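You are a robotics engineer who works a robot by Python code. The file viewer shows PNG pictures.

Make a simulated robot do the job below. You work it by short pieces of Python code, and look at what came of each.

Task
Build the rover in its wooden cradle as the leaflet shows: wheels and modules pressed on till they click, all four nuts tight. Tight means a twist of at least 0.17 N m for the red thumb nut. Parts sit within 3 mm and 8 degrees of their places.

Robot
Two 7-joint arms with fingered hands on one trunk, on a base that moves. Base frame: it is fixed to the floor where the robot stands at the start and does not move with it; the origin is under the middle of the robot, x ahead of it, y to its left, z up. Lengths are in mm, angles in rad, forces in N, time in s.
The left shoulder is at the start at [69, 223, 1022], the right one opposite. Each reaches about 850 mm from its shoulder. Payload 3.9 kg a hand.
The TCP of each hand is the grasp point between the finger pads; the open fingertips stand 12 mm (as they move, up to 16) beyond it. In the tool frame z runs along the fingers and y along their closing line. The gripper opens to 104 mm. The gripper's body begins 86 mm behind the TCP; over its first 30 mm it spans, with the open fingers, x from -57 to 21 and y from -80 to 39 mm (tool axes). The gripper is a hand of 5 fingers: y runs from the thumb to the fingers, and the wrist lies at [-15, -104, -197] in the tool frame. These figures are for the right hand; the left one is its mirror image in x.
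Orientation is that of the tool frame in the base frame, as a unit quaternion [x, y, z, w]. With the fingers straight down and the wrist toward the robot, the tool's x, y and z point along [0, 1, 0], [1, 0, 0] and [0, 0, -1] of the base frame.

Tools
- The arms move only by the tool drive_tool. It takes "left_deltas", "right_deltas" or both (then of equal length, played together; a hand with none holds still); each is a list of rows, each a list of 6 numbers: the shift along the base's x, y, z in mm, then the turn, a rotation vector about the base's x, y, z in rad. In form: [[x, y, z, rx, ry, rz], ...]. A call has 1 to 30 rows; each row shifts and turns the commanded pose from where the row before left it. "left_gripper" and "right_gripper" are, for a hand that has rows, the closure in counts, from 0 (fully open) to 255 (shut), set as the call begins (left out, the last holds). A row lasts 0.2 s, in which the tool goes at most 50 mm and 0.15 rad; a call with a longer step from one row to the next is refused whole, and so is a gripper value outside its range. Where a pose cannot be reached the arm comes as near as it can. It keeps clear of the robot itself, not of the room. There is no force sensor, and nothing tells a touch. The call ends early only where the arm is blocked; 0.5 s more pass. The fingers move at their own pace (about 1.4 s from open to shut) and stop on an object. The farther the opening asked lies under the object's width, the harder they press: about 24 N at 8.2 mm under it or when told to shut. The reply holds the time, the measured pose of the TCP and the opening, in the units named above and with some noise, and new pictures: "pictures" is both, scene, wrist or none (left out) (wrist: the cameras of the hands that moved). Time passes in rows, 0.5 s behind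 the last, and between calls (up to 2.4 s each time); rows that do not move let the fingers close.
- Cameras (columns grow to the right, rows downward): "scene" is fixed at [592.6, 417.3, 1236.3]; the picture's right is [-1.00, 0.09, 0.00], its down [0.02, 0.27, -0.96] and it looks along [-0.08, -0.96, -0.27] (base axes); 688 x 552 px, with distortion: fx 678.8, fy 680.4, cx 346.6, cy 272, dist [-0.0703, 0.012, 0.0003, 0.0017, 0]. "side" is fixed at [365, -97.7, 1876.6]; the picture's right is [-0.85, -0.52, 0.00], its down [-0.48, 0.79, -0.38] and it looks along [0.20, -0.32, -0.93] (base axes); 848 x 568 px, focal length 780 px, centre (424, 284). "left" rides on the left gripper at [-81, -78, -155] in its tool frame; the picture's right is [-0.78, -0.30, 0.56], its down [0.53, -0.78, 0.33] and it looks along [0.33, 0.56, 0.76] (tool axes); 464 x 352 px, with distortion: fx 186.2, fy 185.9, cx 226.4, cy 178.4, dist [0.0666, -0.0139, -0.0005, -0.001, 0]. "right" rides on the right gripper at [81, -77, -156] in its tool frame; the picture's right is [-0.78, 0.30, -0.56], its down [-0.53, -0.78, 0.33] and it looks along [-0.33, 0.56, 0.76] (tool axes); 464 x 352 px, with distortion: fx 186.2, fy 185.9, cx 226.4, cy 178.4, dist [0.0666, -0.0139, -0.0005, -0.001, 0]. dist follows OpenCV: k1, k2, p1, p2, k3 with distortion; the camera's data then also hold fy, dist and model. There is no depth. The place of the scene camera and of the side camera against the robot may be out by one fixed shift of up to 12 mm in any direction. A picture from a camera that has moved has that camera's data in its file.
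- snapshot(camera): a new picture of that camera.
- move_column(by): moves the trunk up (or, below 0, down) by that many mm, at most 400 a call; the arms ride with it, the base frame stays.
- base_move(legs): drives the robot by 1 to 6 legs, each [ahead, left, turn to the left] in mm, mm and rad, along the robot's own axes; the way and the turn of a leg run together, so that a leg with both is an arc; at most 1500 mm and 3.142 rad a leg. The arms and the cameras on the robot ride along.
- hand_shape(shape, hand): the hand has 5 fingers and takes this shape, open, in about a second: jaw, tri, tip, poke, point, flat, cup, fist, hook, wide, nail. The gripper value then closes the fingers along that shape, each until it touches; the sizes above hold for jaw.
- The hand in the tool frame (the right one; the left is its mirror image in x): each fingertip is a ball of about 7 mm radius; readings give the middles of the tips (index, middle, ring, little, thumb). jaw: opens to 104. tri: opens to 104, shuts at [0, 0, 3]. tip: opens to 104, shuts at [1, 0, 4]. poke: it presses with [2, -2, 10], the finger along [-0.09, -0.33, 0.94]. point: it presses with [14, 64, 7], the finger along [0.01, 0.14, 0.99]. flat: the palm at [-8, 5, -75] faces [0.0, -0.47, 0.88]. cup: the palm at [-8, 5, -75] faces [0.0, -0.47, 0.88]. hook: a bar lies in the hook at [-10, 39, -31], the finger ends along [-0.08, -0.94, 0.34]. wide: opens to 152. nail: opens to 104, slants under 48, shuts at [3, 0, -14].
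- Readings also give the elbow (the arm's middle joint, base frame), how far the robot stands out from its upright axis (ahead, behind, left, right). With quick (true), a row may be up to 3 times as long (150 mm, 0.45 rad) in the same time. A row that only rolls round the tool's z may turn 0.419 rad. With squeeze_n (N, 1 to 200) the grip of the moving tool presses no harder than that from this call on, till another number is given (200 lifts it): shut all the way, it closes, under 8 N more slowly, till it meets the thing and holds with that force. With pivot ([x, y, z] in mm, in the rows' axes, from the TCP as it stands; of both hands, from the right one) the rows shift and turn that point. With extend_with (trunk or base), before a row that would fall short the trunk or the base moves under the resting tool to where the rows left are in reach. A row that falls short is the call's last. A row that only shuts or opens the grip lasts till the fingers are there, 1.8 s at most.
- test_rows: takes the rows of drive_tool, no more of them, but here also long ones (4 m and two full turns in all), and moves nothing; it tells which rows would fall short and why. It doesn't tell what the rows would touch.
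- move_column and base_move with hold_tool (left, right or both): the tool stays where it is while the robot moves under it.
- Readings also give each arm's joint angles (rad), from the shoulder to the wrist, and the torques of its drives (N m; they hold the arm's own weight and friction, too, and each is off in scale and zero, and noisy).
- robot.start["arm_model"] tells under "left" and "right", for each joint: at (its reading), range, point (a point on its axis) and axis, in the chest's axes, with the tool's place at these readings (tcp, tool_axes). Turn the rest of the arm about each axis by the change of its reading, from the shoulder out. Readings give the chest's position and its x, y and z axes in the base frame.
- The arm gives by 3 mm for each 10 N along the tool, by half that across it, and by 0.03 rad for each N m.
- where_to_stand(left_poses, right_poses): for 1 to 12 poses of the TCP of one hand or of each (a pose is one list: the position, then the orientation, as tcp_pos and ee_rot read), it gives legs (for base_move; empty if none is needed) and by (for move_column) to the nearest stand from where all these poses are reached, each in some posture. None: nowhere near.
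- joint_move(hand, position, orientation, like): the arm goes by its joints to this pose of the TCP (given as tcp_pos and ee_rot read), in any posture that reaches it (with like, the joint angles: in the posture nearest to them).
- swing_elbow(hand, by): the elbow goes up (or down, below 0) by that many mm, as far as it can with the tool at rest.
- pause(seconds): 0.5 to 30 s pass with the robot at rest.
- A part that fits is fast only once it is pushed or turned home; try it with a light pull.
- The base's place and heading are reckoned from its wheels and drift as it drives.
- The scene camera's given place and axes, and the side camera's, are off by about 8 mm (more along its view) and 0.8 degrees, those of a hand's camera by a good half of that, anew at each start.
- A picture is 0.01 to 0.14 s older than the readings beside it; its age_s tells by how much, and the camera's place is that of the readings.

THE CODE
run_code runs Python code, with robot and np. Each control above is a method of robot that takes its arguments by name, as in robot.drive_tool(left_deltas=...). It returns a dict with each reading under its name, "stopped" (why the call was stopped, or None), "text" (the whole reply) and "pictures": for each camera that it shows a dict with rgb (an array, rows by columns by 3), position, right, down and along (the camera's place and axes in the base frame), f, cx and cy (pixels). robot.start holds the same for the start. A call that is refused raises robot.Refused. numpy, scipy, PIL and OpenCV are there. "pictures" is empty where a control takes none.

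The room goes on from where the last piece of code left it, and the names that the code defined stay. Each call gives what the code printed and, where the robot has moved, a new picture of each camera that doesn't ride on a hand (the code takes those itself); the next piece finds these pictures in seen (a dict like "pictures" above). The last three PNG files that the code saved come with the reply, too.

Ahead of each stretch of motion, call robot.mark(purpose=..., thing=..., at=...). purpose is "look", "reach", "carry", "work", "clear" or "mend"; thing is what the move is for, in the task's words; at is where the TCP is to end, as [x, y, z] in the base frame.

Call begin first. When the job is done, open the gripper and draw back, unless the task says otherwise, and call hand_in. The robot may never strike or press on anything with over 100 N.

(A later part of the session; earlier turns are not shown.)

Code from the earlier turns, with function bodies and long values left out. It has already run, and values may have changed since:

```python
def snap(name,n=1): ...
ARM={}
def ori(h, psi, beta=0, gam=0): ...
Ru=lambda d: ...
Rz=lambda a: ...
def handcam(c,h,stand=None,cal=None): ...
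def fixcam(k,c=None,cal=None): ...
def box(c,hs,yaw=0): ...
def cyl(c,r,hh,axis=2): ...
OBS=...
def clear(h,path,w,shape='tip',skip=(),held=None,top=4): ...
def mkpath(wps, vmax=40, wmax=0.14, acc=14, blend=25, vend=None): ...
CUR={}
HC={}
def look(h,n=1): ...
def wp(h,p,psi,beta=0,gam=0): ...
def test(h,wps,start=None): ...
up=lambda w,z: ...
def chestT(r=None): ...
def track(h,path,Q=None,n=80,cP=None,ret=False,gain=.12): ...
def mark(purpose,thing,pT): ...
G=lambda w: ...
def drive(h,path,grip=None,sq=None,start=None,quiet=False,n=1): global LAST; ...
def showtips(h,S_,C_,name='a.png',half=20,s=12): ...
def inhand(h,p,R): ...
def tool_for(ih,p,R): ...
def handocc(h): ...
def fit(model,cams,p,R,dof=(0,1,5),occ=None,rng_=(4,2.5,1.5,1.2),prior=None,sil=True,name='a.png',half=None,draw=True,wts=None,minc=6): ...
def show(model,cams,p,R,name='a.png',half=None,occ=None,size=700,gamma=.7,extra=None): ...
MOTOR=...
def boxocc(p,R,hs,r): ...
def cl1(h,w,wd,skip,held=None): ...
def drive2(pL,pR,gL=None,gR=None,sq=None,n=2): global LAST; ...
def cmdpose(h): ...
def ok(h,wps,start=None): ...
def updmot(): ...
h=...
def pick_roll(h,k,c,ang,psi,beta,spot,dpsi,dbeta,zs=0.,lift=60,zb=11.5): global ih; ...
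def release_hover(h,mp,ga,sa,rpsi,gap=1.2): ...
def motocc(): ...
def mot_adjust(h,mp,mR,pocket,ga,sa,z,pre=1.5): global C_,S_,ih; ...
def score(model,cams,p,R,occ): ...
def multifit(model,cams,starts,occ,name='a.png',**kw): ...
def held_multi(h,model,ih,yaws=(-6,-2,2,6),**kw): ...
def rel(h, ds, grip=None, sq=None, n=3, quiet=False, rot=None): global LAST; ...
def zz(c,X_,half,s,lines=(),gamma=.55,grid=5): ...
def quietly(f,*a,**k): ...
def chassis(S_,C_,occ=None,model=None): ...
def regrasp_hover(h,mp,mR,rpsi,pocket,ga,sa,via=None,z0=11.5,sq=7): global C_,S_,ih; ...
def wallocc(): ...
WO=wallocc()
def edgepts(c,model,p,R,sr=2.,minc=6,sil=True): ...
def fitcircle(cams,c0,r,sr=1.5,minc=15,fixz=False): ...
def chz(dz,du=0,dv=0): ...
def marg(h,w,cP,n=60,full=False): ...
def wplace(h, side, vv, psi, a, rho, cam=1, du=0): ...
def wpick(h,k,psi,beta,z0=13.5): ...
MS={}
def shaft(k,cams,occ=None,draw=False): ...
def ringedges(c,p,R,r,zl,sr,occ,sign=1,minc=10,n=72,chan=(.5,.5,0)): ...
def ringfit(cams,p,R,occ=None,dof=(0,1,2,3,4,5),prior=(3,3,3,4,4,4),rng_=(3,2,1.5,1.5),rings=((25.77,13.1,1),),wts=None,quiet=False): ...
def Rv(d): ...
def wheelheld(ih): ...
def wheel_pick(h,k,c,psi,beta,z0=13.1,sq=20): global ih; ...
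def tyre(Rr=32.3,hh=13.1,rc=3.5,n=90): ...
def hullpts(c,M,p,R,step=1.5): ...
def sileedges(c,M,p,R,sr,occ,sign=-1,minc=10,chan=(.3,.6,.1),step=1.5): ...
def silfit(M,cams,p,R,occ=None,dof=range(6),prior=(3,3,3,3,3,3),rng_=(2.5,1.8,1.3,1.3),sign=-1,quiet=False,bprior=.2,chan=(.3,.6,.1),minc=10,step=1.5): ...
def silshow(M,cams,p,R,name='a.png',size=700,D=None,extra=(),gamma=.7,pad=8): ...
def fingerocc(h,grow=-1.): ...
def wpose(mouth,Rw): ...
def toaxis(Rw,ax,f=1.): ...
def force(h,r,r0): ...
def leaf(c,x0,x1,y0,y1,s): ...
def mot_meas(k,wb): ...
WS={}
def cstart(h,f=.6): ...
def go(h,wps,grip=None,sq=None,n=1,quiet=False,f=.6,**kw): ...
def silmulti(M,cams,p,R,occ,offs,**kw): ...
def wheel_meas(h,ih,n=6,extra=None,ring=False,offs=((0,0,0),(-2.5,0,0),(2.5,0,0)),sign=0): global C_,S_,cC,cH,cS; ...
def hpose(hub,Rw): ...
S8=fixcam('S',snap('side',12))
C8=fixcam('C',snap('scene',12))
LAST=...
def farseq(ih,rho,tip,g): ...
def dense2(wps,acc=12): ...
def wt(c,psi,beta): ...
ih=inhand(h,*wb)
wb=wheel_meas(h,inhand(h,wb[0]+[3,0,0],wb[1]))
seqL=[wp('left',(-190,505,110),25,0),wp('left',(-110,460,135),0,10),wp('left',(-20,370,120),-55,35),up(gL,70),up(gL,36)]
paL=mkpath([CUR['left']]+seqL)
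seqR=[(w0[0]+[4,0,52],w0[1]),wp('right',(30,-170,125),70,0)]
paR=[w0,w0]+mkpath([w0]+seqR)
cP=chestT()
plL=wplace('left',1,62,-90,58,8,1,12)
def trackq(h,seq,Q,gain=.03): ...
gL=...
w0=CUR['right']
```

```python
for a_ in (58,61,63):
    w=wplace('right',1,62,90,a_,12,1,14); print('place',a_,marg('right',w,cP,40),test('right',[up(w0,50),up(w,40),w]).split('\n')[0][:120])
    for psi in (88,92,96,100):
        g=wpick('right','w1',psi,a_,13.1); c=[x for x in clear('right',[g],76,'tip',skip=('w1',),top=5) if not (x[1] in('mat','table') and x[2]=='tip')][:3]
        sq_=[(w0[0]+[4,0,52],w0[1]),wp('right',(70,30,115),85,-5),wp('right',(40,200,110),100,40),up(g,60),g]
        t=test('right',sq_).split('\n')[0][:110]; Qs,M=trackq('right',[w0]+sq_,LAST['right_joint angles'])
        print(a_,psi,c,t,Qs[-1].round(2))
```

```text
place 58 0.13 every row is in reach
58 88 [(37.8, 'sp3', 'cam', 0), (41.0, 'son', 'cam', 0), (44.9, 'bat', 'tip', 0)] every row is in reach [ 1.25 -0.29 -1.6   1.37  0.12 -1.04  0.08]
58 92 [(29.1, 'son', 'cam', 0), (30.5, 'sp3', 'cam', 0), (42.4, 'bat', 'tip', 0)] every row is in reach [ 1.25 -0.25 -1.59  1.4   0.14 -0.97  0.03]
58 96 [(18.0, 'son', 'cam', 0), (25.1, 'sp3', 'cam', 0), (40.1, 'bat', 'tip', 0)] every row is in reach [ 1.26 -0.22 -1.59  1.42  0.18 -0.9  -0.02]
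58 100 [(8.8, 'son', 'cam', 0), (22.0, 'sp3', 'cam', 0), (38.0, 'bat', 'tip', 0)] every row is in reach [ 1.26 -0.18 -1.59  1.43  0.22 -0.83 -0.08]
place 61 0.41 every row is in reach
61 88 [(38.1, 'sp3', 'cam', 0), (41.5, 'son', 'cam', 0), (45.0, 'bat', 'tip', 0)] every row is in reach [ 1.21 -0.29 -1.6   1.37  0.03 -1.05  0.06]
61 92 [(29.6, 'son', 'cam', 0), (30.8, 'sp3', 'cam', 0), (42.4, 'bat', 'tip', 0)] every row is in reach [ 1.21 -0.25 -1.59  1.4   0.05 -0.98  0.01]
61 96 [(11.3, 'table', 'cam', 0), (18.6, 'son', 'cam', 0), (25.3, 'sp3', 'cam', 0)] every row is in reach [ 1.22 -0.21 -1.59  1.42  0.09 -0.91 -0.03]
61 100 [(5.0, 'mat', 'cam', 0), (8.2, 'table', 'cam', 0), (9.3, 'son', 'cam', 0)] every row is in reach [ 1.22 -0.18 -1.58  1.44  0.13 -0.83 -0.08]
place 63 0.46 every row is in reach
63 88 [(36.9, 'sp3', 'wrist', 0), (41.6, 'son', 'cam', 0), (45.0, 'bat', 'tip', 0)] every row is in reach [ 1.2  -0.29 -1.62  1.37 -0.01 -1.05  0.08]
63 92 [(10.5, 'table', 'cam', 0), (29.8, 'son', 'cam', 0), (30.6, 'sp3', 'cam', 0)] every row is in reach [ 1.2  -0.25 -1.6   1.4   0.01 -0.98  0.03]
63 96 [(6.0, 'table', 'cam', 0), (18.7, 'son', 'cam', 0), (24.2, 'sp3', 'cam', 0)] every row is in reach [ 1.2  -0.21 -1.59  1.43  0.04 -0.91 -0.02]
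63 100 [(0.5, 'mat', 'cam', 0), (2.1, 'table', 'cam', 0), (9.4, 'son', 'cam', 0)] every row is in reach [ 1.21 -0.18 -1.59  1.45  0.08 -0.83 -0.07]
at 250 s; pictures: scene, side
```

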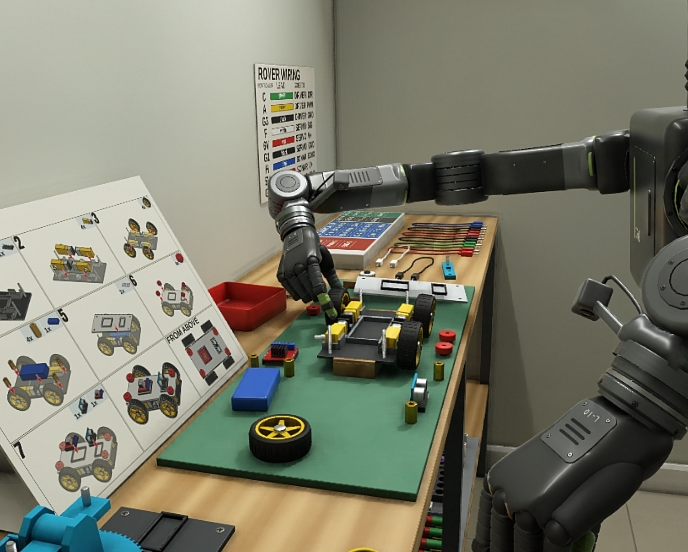

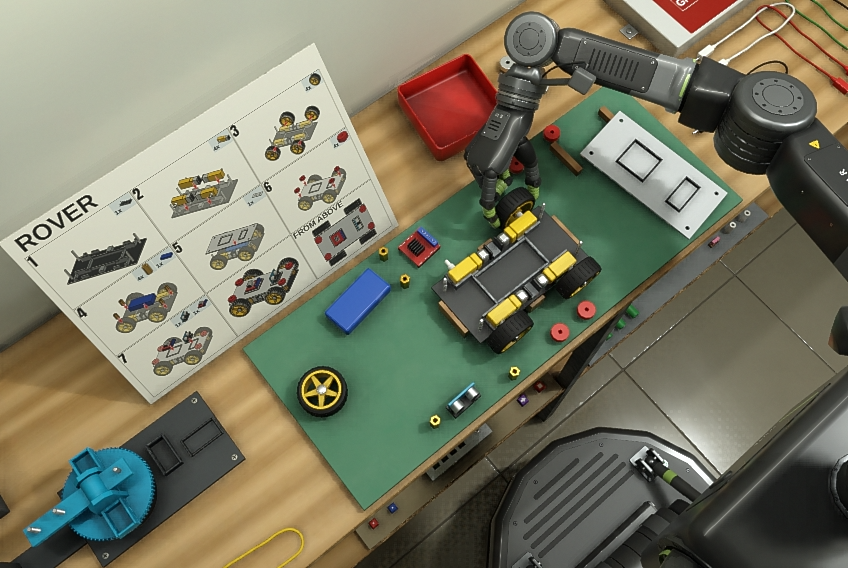

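```python
g=wpick(h,'w1',94,61,13.1)
seq=[(w0[0]+[6,0,52],w0[1]),wp(h,(72,30,112),88,-8),wp(h,(40,210,105),94,42),up(g,60),up(g,34)]
pa=mkpath([w0]+seq); cl=clear(h,pa,78,top=4); print(len(pa),cl)
if cl[0][0]>2 and ok(h,pa+[g]):
    mark('reach','wheel',g[0]); drive(h,[w0,w0]+pa,grip=G(78),start=cstart(h,1.),n=4)
S_=snap('side',6); C_=snap('scene',6); cC=fixcam('C',C_); cS=fixcam('S',S_); cH=handcam(HC[h],h)
print(cmdpose(h)); showtips(h,S_,C_)
MS['Mfl']=quietly(fit,MOTOR,[cC,cS],*MS['Mfl'],dof=range(6),occ=np.vstack([handocc(h),WO]),rng_=(2,1.5,1.2,1.2),sil=False,prior=(3,3,3,4,4,5),draw=False)
tipF=MS['Mfl'][0]+MS['Mfl'][1]@[21.3,0,27.3]; print(tipF,shaft('Mfl',[cC,cS])[0],MS['Mfl'][1][:,2])
```

```text
17 [(6.4, 'Wfr', 'curl', 0), (13.1, 'Mfr', 'tip', 0), (16.2, 'chassis', 'tip', 0), (16.9, 'w1', 'tip', 16)]
right t 254.6 at [ 28.1 300.2  47.3] err [ 0.46 -0.39 -1.4 ] [ 0.01 -0.14  0.17] w 80.6 idx [ 0.5 46.5  3.6] th [  0.3 -46.2   3.4] q [ 1.41 -0.24 -1.68  1.46  0.2  -0.97  0.13]
[-0.5   0.72  0.94]
[291.  409.5] [346.4 361. ] [265.1 431.4] [289.9 390.9] [237.4 177.3] [211.6 254.6] 
[66.64 61.7  36.94] [66.   61.53 36.69] [ 1.   -0.    0.02]
at 255 s; pictures: scene, side, a.png
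```

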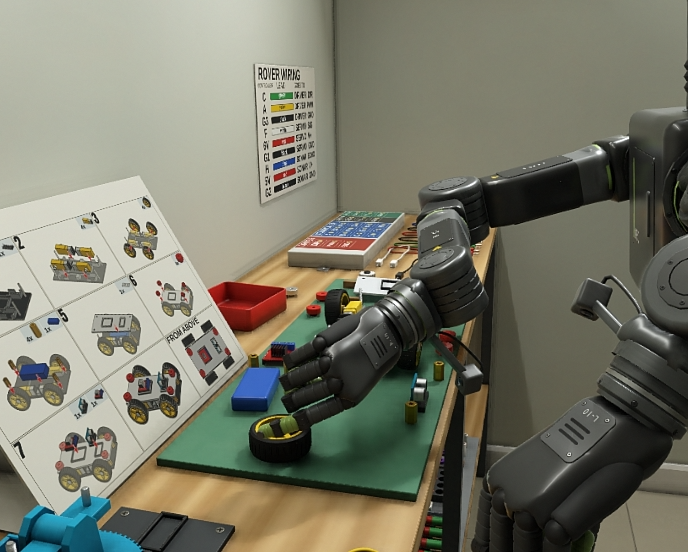

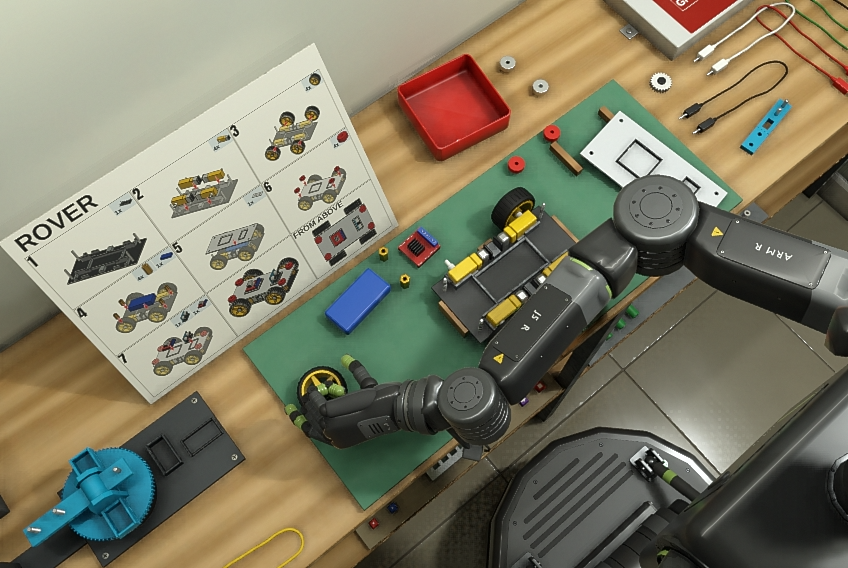

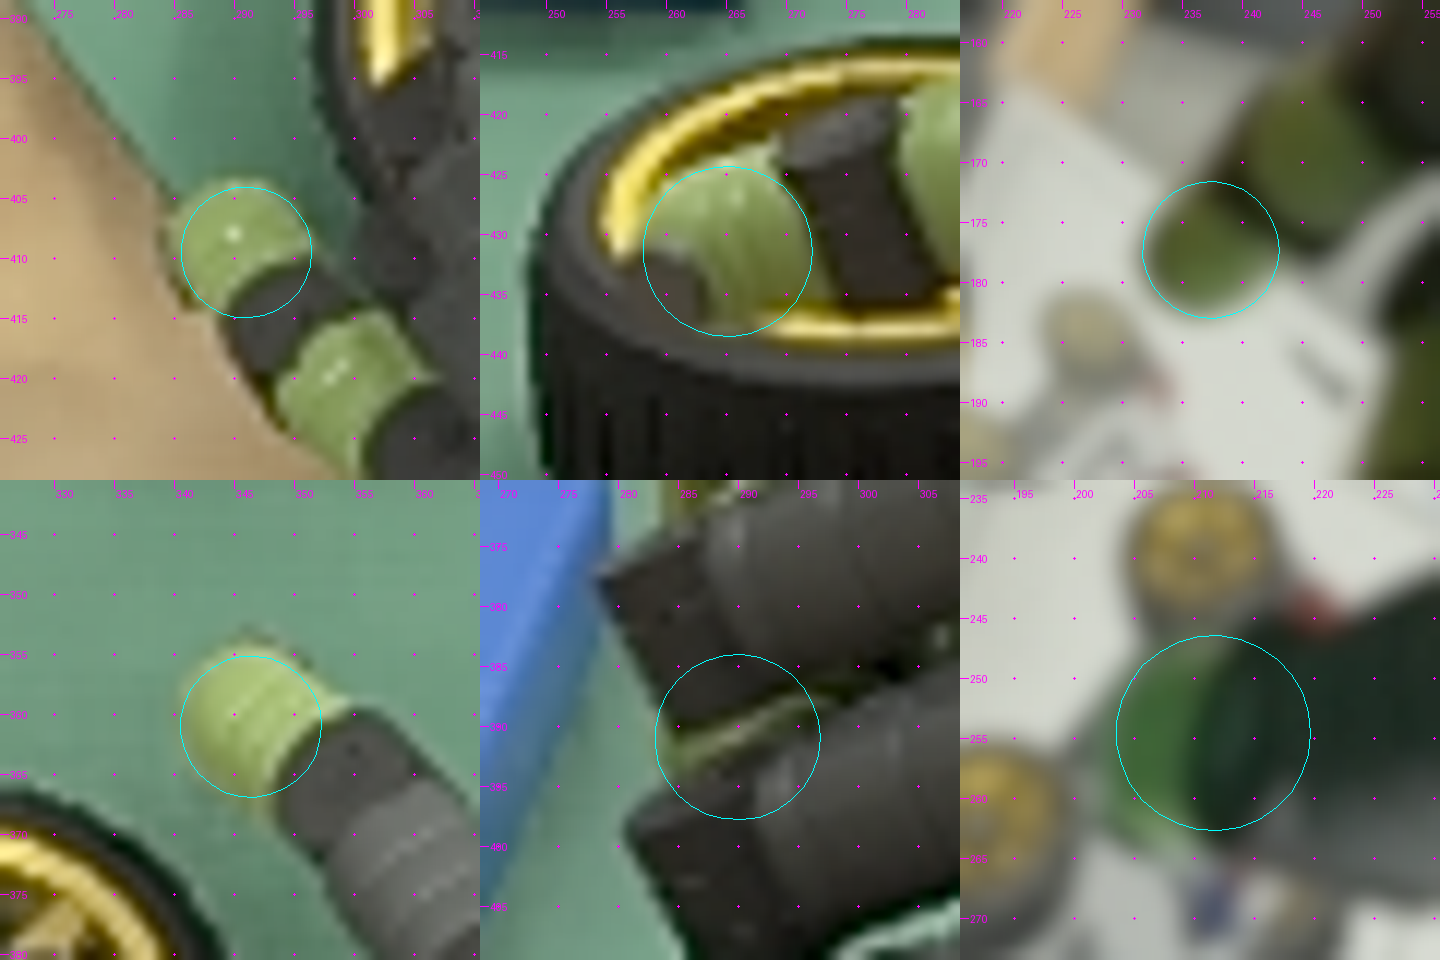

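```python
def boxfit(model,cams,p,R,free,name='a.png',sil=False,rng_=(2,1.5,1.2,1.2),occ=None,dof=(0,1,5)):
    # free: list of (box index, 1|2 (lo/hi), axis, mirror) size parameters fitted with the pose
    model=[[m[0],np.array(m[1],float),np.array(m[2],float)]+list(m[3:]) for m in model]
    best=quietly(fit,model,cams,p,R,dof=dof,occ=occ,rng_=rng_,sil=sil,draw=False); sc=score(model,cams,*best,occ)
    for st in (.8,.4):
        for f in free:
            for sg in (1,-1):
                while True:
                    m2=[[m[0],m[1].copy(),m[2].copy()]+m[3:] for m in model]
                    for (bi,k,ax,s_) in f: m2[bi][k][ax]+=sg*st*s_
                    b2=quietly(fit,m2,cams,*best,dof=dof,occ=occ,rng_=(1.2,1.2),sil=sil,draw=False); s2=score(m2,cams,*b2,occ)
                    if s2>sc+.2: model,best,sc=m2,b2,s2
                    else: break
    show(model,cams,*best,name,occ=occ); print(best[0].round(2),np.degrees(np.arctan2(best[1][1,0],best[1][0,0])).round(2),round(sc,1),[(m[1].round(1).tolist(),m[2].round(1).tolist()) for m in model]); return model,best
DRV=[('b',(-21,-21.5,0),(21,21.5,8.5)),('b',(-17.5,-21,8.5),(17.5,-13,18)),('b',(-10,-2,8.5),(10,12,23))]
sym=lambda i,ax:[(i,1,ax,-1),(i,2,ax,1)]
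DRV,DP=boxfit(DRV,[S8,C8],(114.4,70,0),Rz(np.radians(6.3)),[sym(0,0),sym(0,1),[(0,2,2,1),(1,1,2,1),(2,1,2,1)],sym(1,0),[(1,2,2,1)],[(1,2,1,1)],[(1,1,1,1)],sym(2,0),[(2,2,2,1)],[(2,1,1,1)],[(2,2,1,1)]])
```

```text
[115.58  69.46   0.  ] 6.57 91.8 [([-21.0, -20.7, 0.0], [21.0, 20.7, 8.9]), ([-17.5, -21.0, 8.9], [17.5, -13.0, 18.8]), ([-10.4, -1.2, 8.9], [10.4, 13.2, 22.2])]
at 255 s; pictures: a.png
```

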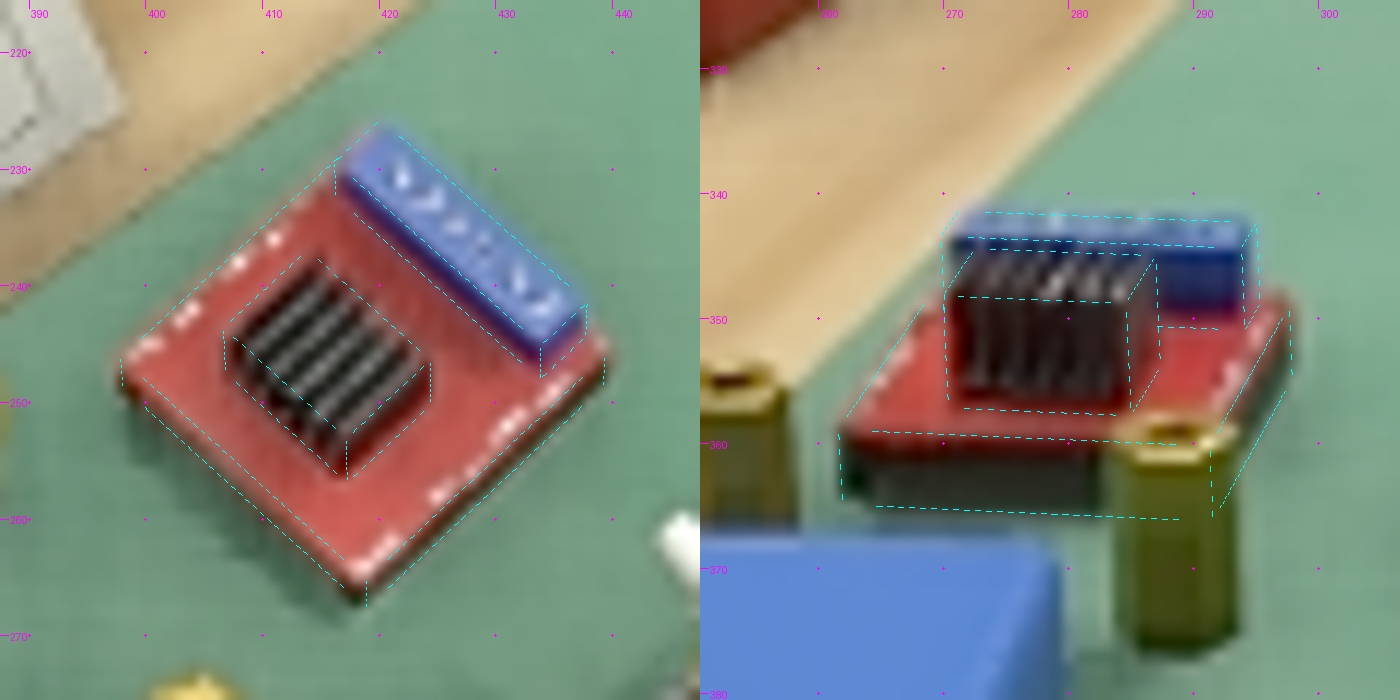

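```python
pD,RD=DP; OBS['drv']=box(pD+[0,0,4.8],(21.7,21.7,4.8),6.5); OBS['drvt']=box(pD+RD@[0,-17,14],(17.7,4.2,5),6.5); OBS['drvh']=box(pD+RD@[0,6,16],(10.5,7.5,6.5),6.5)
wheel_pick(h,'w1',(30.2,300.9),94,61)
ih_=ih; Rw=Ru(12)@ori(h,90,-29)@ih[1]; cen=np.array([tipF[0]+3.5,61.3,36.3+12])+13*Rw[:,2]
hov=tool_for(ih,cen,Rw); fin=tool_for(ih,cen-[18,0,12],Rw)
seq=[up(CUR[h],55),wt((62,190,95),88,25),(hov[0]+[2,8,32],hov[1]),hov]
pa=mkpath([CUR[h]]+seq); cl=clear(h,pa[1:],62,held=wheelheld(ih),top=5); print(len(pa),cl)
if cl[0][0]>2.5 and ok(h,pa+[fin]):
    mark('carry','wheel',fin[0]); drive(h,pa,start=cstart(h),n=2); R_free=LAST
    wb=wheel_meas(h,ih); mot_meas('Mfl',wb); print(shaft('Mfl',[cC,cS])[0],cmdpose(h))
```

```text
right t 255.9 at [ 25.9 300.1  14.6] err [-1.37 -0.64 -0.14] [-0.04 -0.22  0.1 ] w 80.6 idx [ 0.5 46.5  3.6] th [  0.3 -46.2   3.4] q [ 1.23 -0.23 -1.61  1.42  0.08 -0.95  0.02]
right t 257.9 at [ 25.8 300.5  15. ] err [-1.54 -0.16  0.25] [ 0.04 -0.21  0.1 ] w 57.0 idx [ 1.1 33.1  4.3] th [  0.4 -38.    3.2] q [ 1.23 -0.23 -1.61  1.42  0.07 -0.95  0.02]
ih [-0.51 -2.1   4.78]
ring [ 30.35 298.76  13.1 ] shift [0. 0. 0.] axis [0. 0. 1.] n [] med 0.0 bias [0.]
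ih cam [-0.51 -2.1   4.78]
17 [(2.9, 'Mfls', 'held', 14), (3.8, 'drvt', 'held', 15), (6.9, 'drv', 'held', 15), (8.4, 'drvh', 'held', 15), (16.1, 'mat', 'held', 15)]
right t 261.8 at [86.3 61.1 52.9] err [ 1.28 -1.36 -0.1 ] [-0.21  0.14 -0.17] w 55.5 idx [-0.2 32.8  3.4] th [  0.  -38.8   3.3] q [ 1.43 -0.01 -1.07  0.51  2.   -1.61 -0.95]
pred [84.4  59.95 48.16] [ 1.   -0.   -0.01]
[np.float64(95.2), np.float64(93.6), np.float64(93.5)]
sil [86.44 59.22 48.32] shift [ 0.05 -0.06 -0.04] axis [ 1.    0.01 -0.01] n [68, 69] med 0.49 bias [-0.03  0.01]
hub face [76.44 59.16 48.38]
motor [39.44 40.01 35.97] tip [66.7  61.35 36.36] shaft [1.   0.   0.03] wheel dist 47.33 (home 28.1) axis-tip [ 0.08 -2.24 12.07]
[65.98 61.51 36.64] [-0.44  1.64  0.06]
at 262 s; pictures: scene, side, a.png
```

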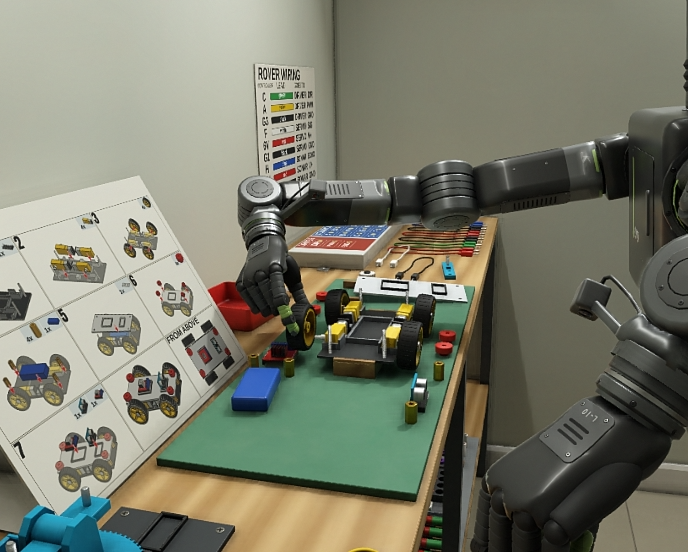

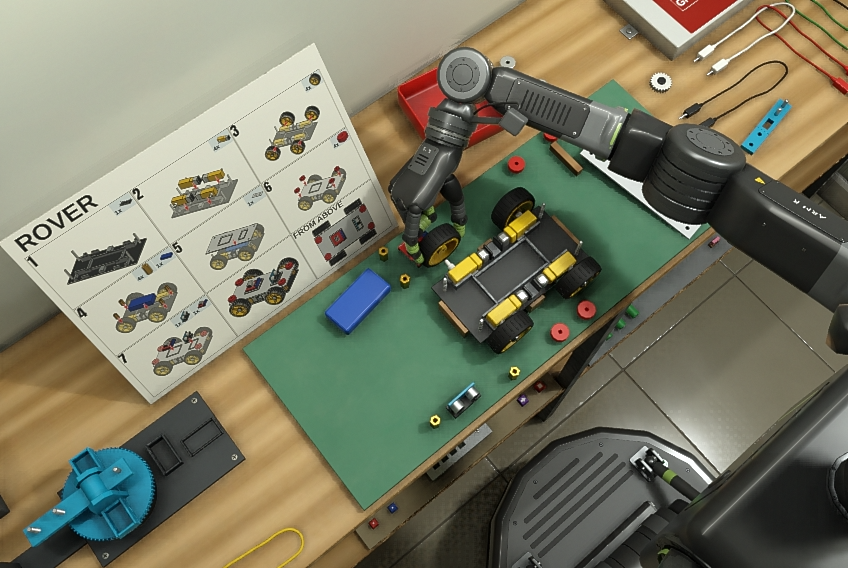

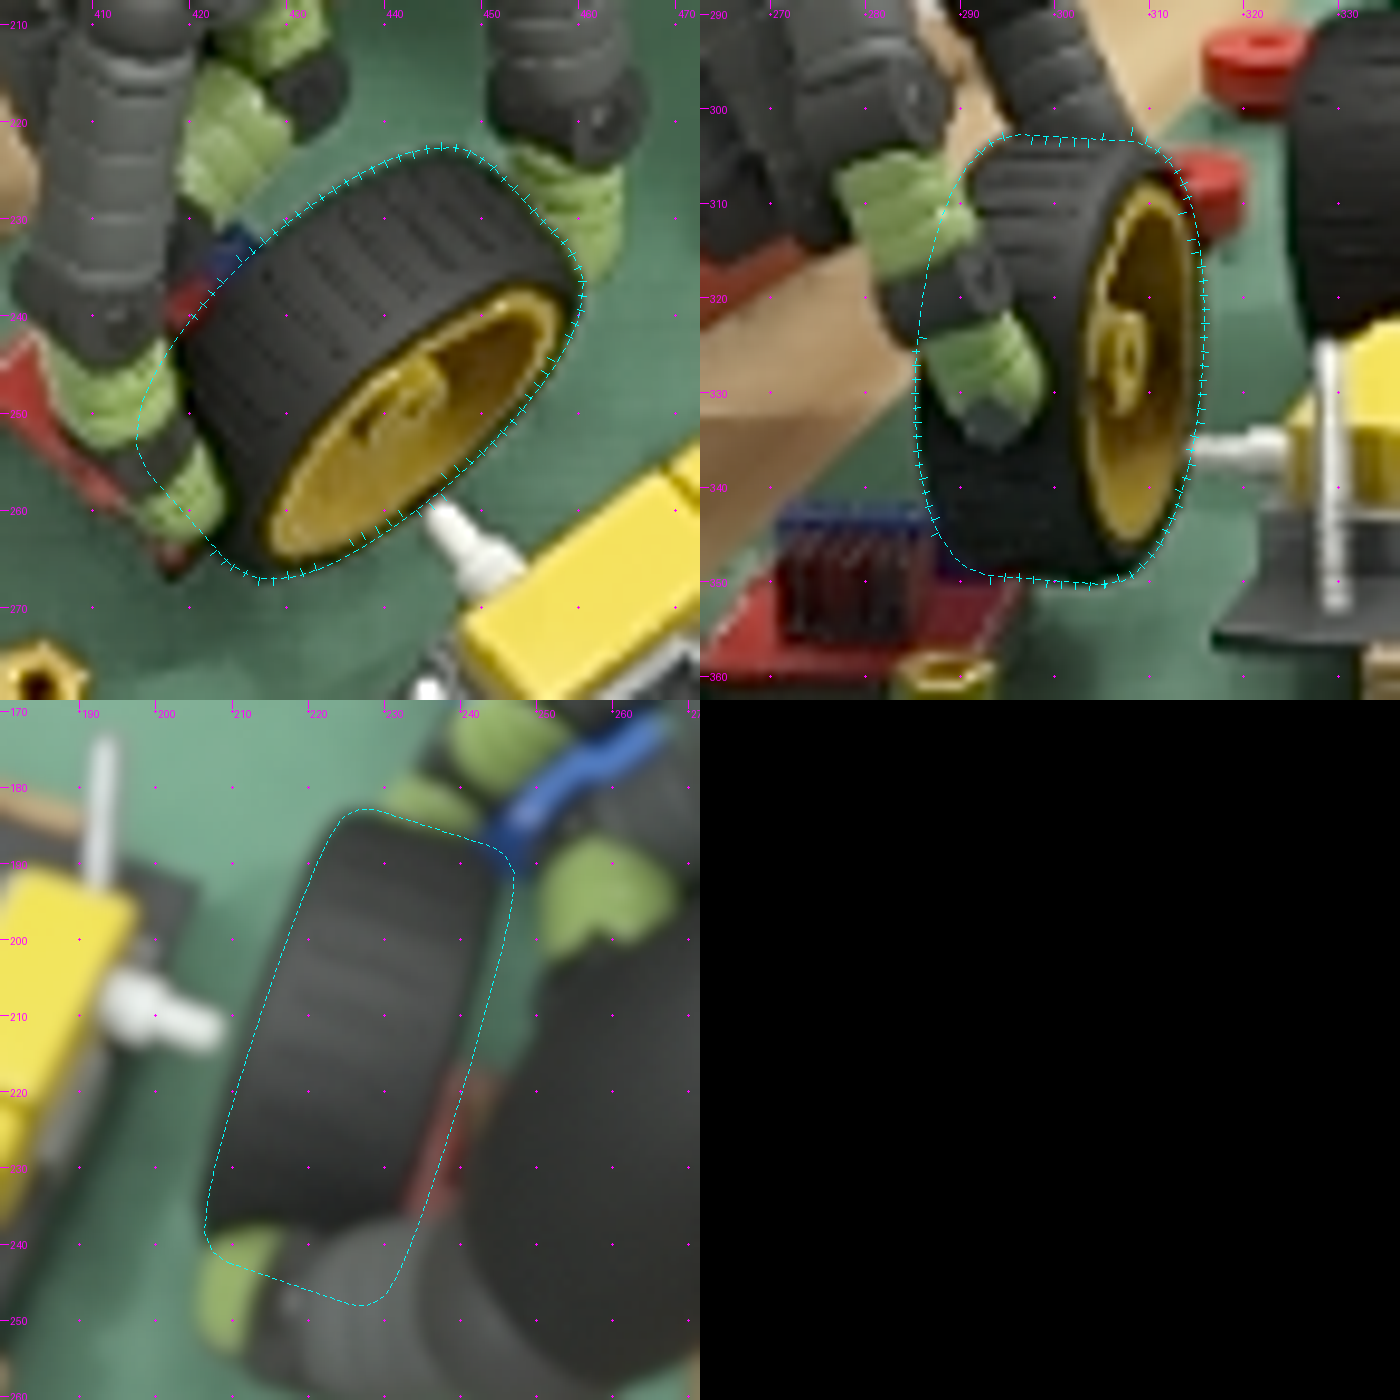

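```python
ih=inhand(h,*wb); R0w=toaxis(wb[1],np.array([1,0,0.]),.6)
pa=[hpose(x,R0w) for x in ((73,60.3,46.5),(69.8,61.2,43.5),(68.7,61.3,39.5),(68.6,61.3,36.4))]
drive(h,pa,start=cstart(h,.5))
wb=wheel_meas(h,ih); mot_meas('Mfl',wb); print(force(h,LAST,R_free),cmdpose(h))
```

```text
right t 262.9 at [79.  62.3 40.5] err [ 0.57 -0.94 -0.43] [0.01 0.21 0.14] w 55.5 idx [-0.2 32.8  3.4] th [  0.  -38.8   3.3] q [ 1.38  0.03 -1.07  0.6   1.99 -1.57 -0.92]
pred [79.15 60.39 35.95] [ 1.    0.01 -0.01]
[np.float64(82.1), np.float64(82.1), np.float64(82.0)]
sil [78.51 60.36 36.14] shift [ 0.01 -0.02 -0.01] axis [ 1.   -0.01 -0.  ] n [61, 63] med 0.39 bias [-0.09 -0.06]
hub face [68.51 60.47 36.16]
motor [39.55 40.06 35.91] tip [66.83 61.37 36.51] shaft [1.   0.   0.03] wheel dist 38.96 (home 28.1) axis-tip [-0.01 -0.88 -0.35]
(array([ 0.1, -0.1, -0. ]), array([-0.49,  0.42,  0.39,  0.35,  0.07,  0.04,  0.  ])) [-0.77  1.63  0.45]
at 263 s; pictures: scene, side, a.png
```

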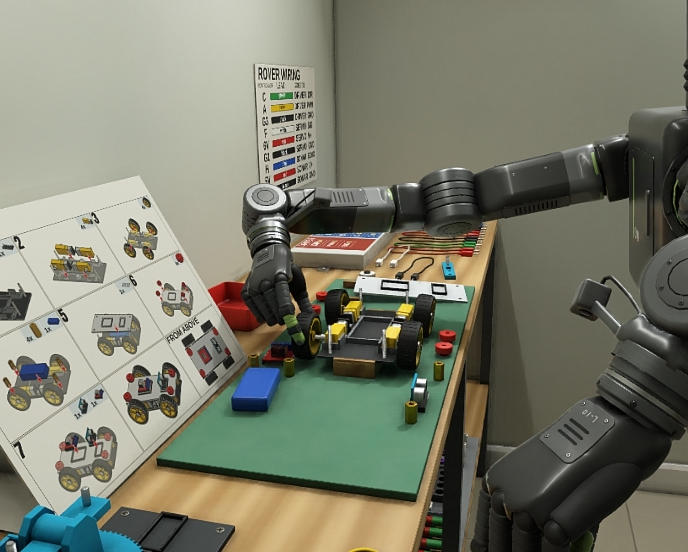

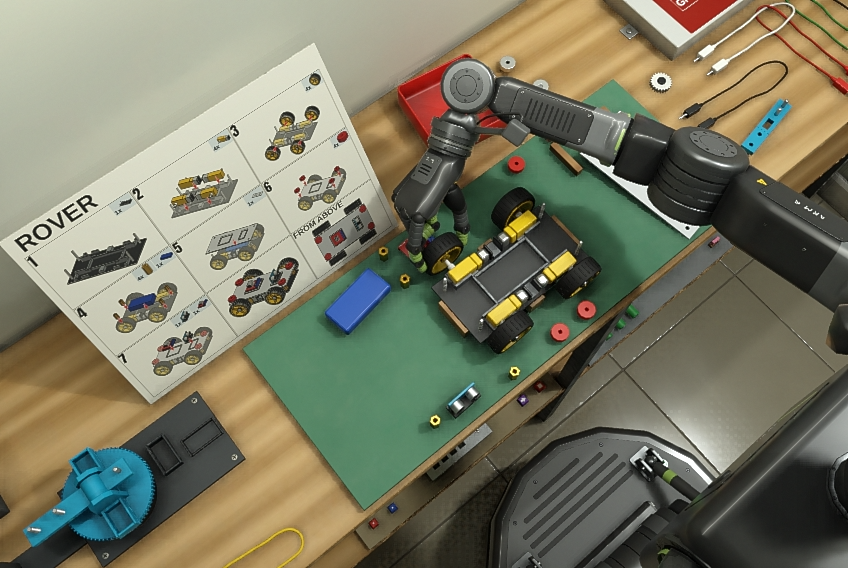

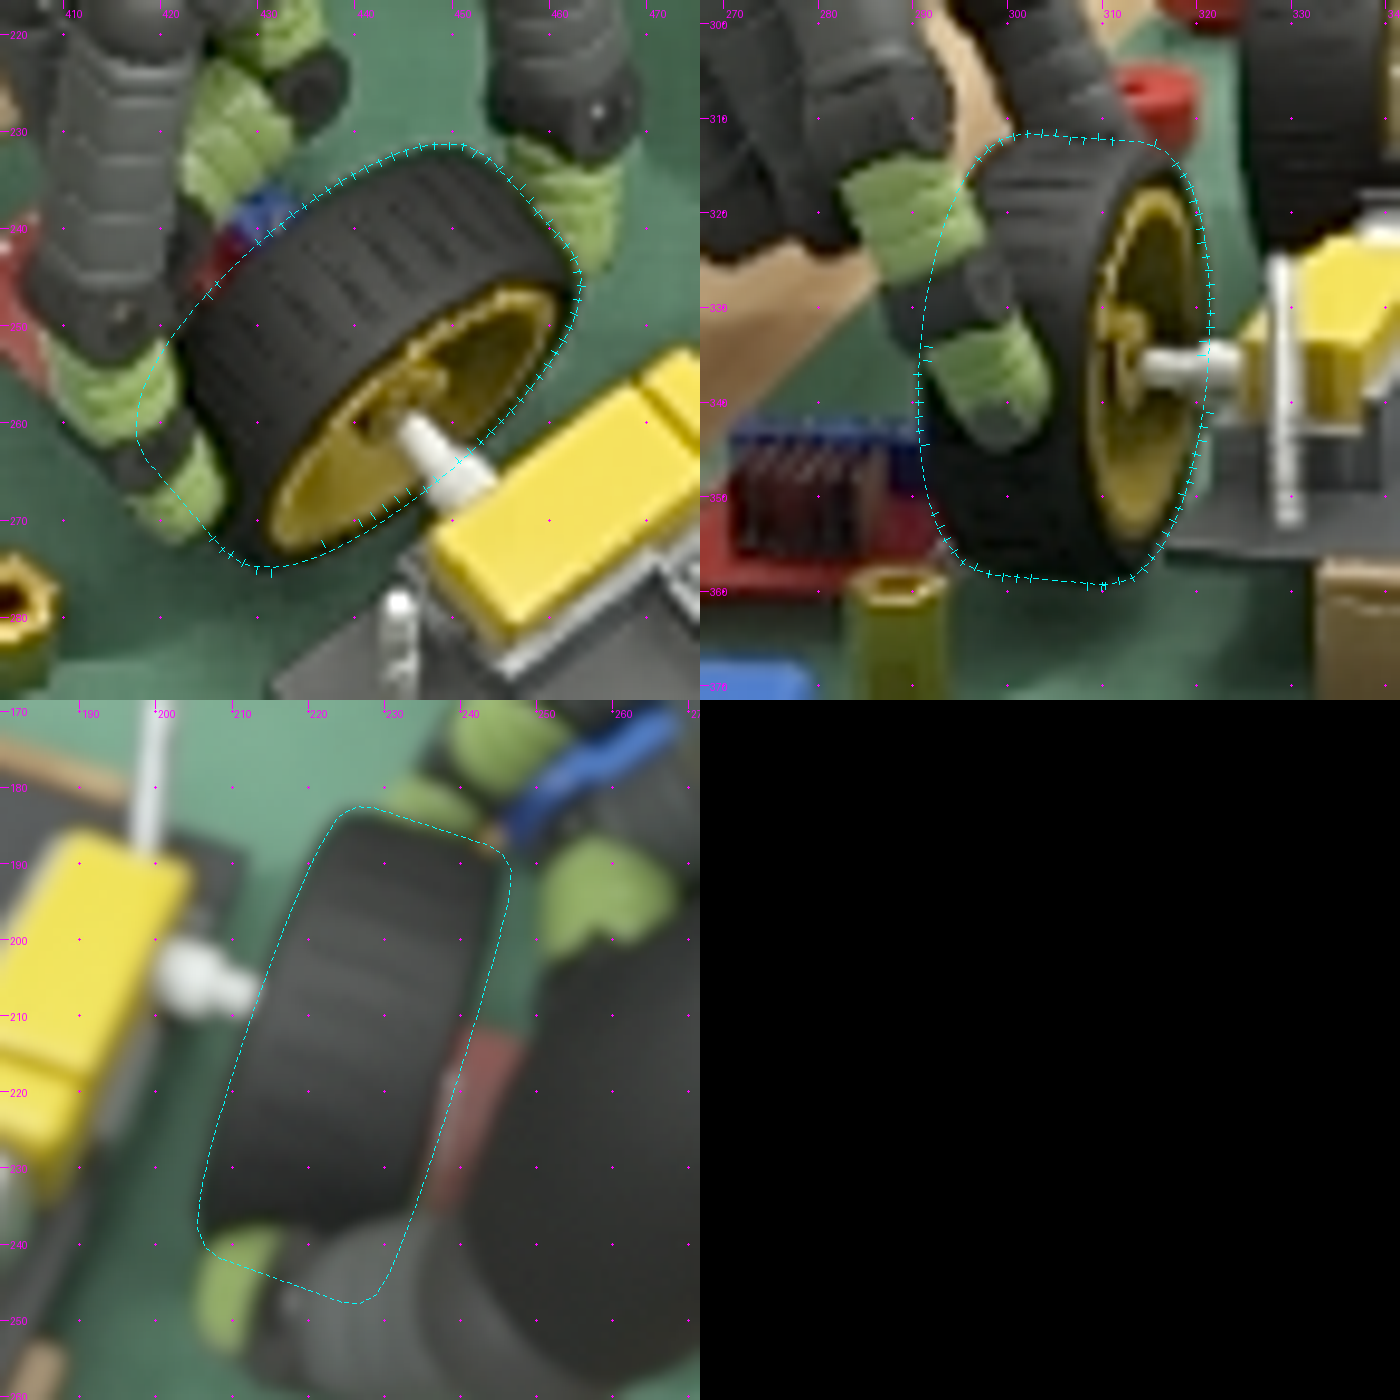

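```python
ih=inhand(h,*wb); mark('work','wheel',CUR[h][0]+[-13,.8,0])
rel(h,[(-.8,.8,.1),(-1.7,0,0),(-2,0,0),(-2.2,0,0)])
wb=wheel_meas(h,ih); mot_meas('Mfl',wb); print(force(h,LAST,R_free))
```

```text
right t 264.0 at [73.2 63.4 40.3] err [ 1.44 -0.63 -0.82] [-0.13  0.04  0.16] w 55.5 idx [-0.2 32.8  3.4] th [  0.  -38.8   3.3] q [ 1.36  0.05 -1.07  0.68  1.99 -1.55 -0.88]
pred [72.7  61.46 35.85] [ 1.   -0.01  0.  ]
[np.float64(67.3), np.float64(67.0), np.float64(66.8)]
sil [72.08 61.95 35.75] shift [-0.03  0.02  0.02] axis [1.   0.01 0.  ] n [55, 55] med 0.48 bias [-0.03 -0.04]
hub face [62.08 61.84 35.72]
motor [39.56 40.08 35.97] tip [66.83 61.4  36.8 ] shaft [1.   0.   0.04] wheel dist 32.50 (home 28.1) axis-tip [-0.    0.49 -1.07]
(array([ 0.3, -0. , -0. ]), array([-0.69,  0.44,  0.72,  0.25,  0.08,  0.05,  0.02]))
at 264 s; pictures: scene, side, a.png
```

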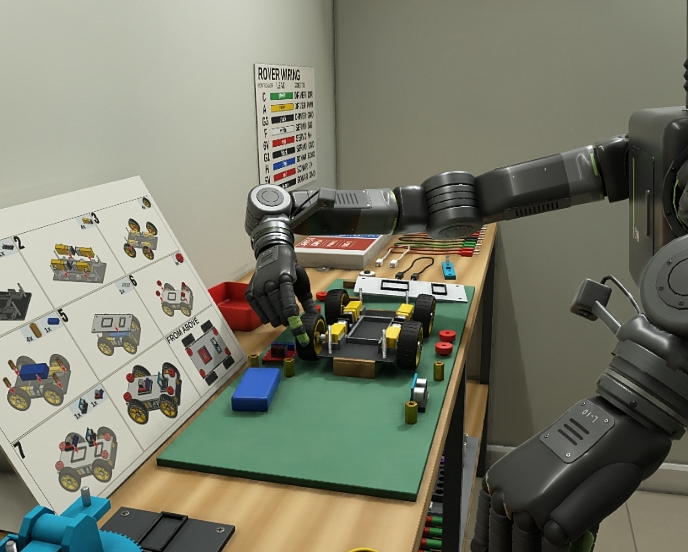

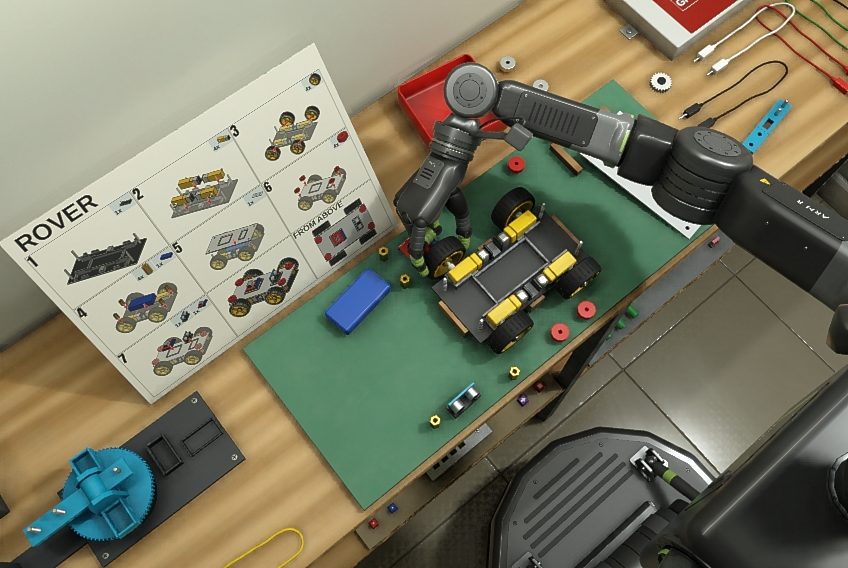

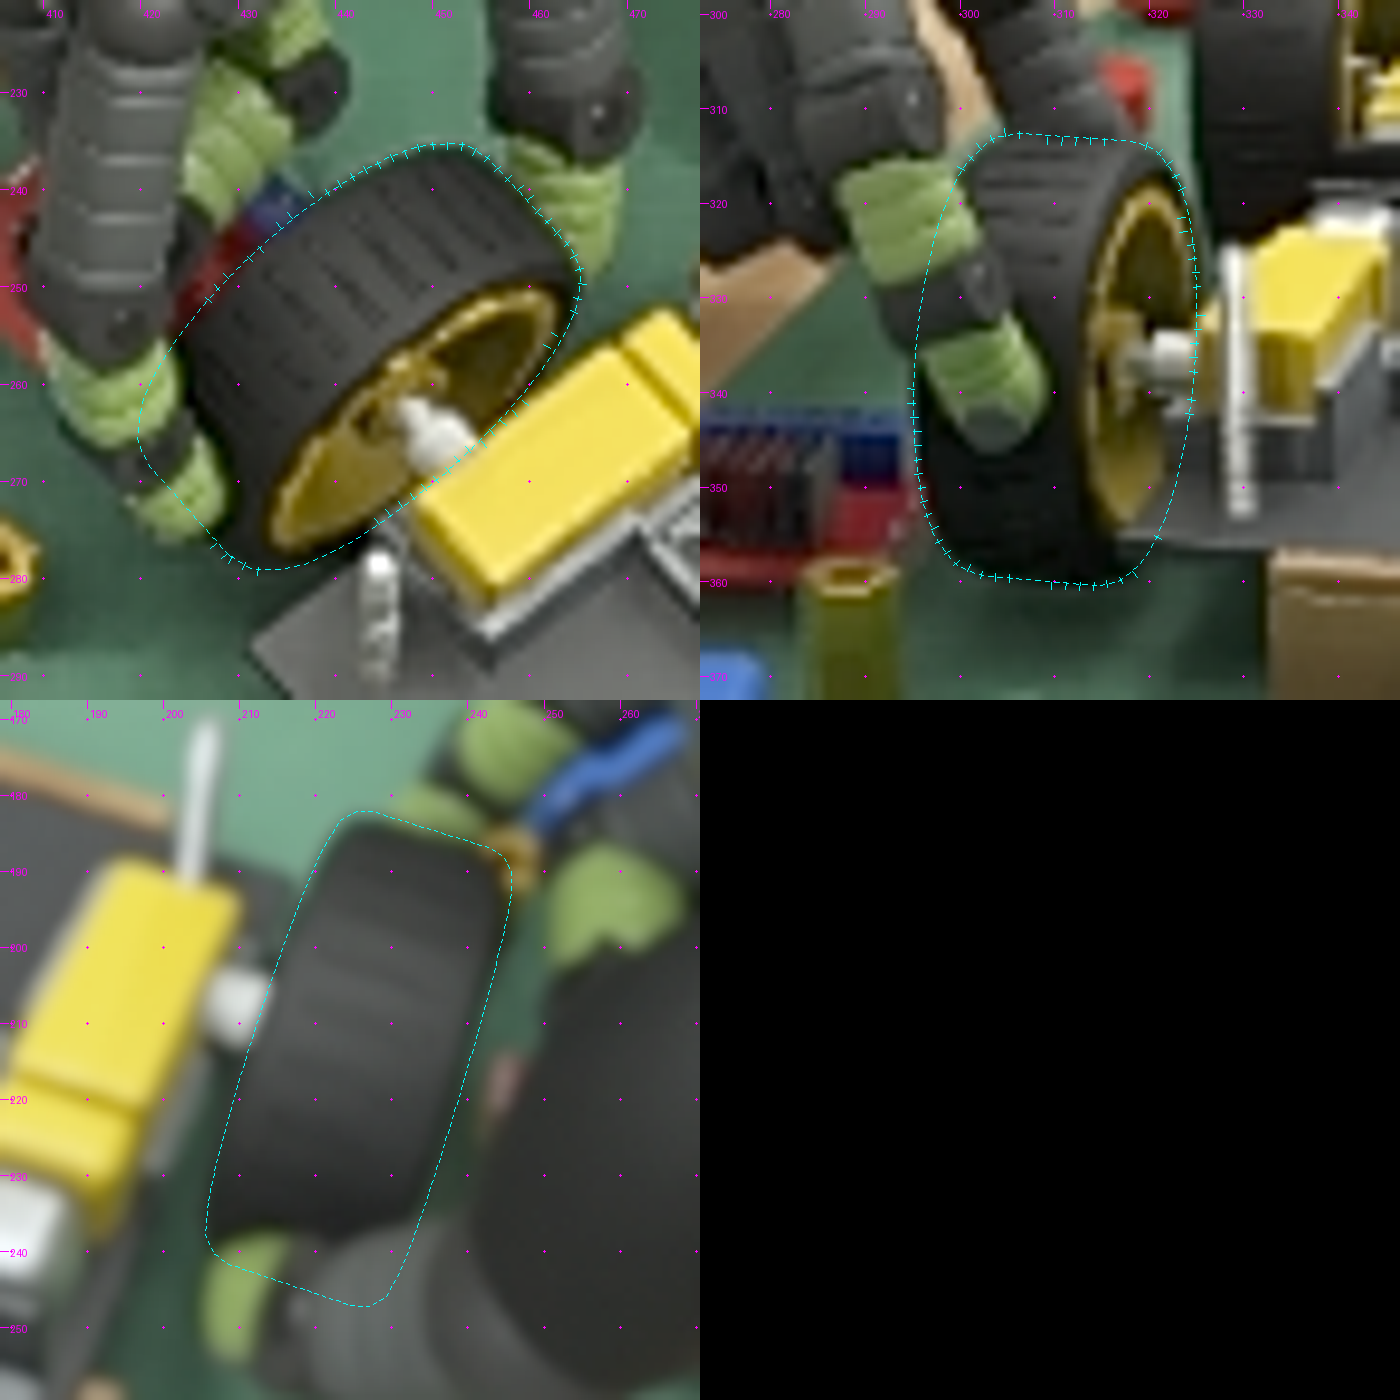

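```python
rel(h,[(-3,0,.2),(-3.5,0,0),(-4,.3,0),(-4,.4,0),(-4,.4,0),(-3,.4,0)])
print(force(h,LAST,R_free))
wb=wheel_meas(h,inhand(h,wb[0]+[-7.5,0,0],wb[1])); MS['Mfl']=(MS['Mfl'][0]+[-2.5,0,0],MS['Mfl'][1]); mot_meas('Mfl',wb)
```

```text
right t 265.7 at [58.4 63.6 42.4] err [ 8.13 -1.91  1.15] [-0.3  -0.15 -0.42] w 54.8 idx [-1.7 33.9  3.3] th [ -5.1 -37.5   2.9] q [ 1.34  0.14 -1.11  0.88  2.01 -1.48 -0.78]
(array([-15.9,   0.6,  -1.4]), array([-1.22,  0.68,  1.56,  1.13, -0.02,  0.08, -0.01]))
pred [64.58 61.95 35.75] [1.   0.01 0.  ]
[np.float64(51.2), np.float64(47.3), np.float64(38.4)]
sil [63.85 62.84 36.3 ] shift [ 0.06 -0.05 -0.03] axis [1.   0.03 0.03] n [43, 52] med 0.57 bias [-0.12 -0.1 ]
hub face [53.86 62.52 35.98]
motor [36.39 40.97 36.13] tip [63.21 62.86 37.06] shaft [1.   0.02 0.04] wheel dist 27.91 (home 28.1) axis-tip [ 0.03 -0.04 -0.79]
at 266 s; pictures: scene, side, a.png
```

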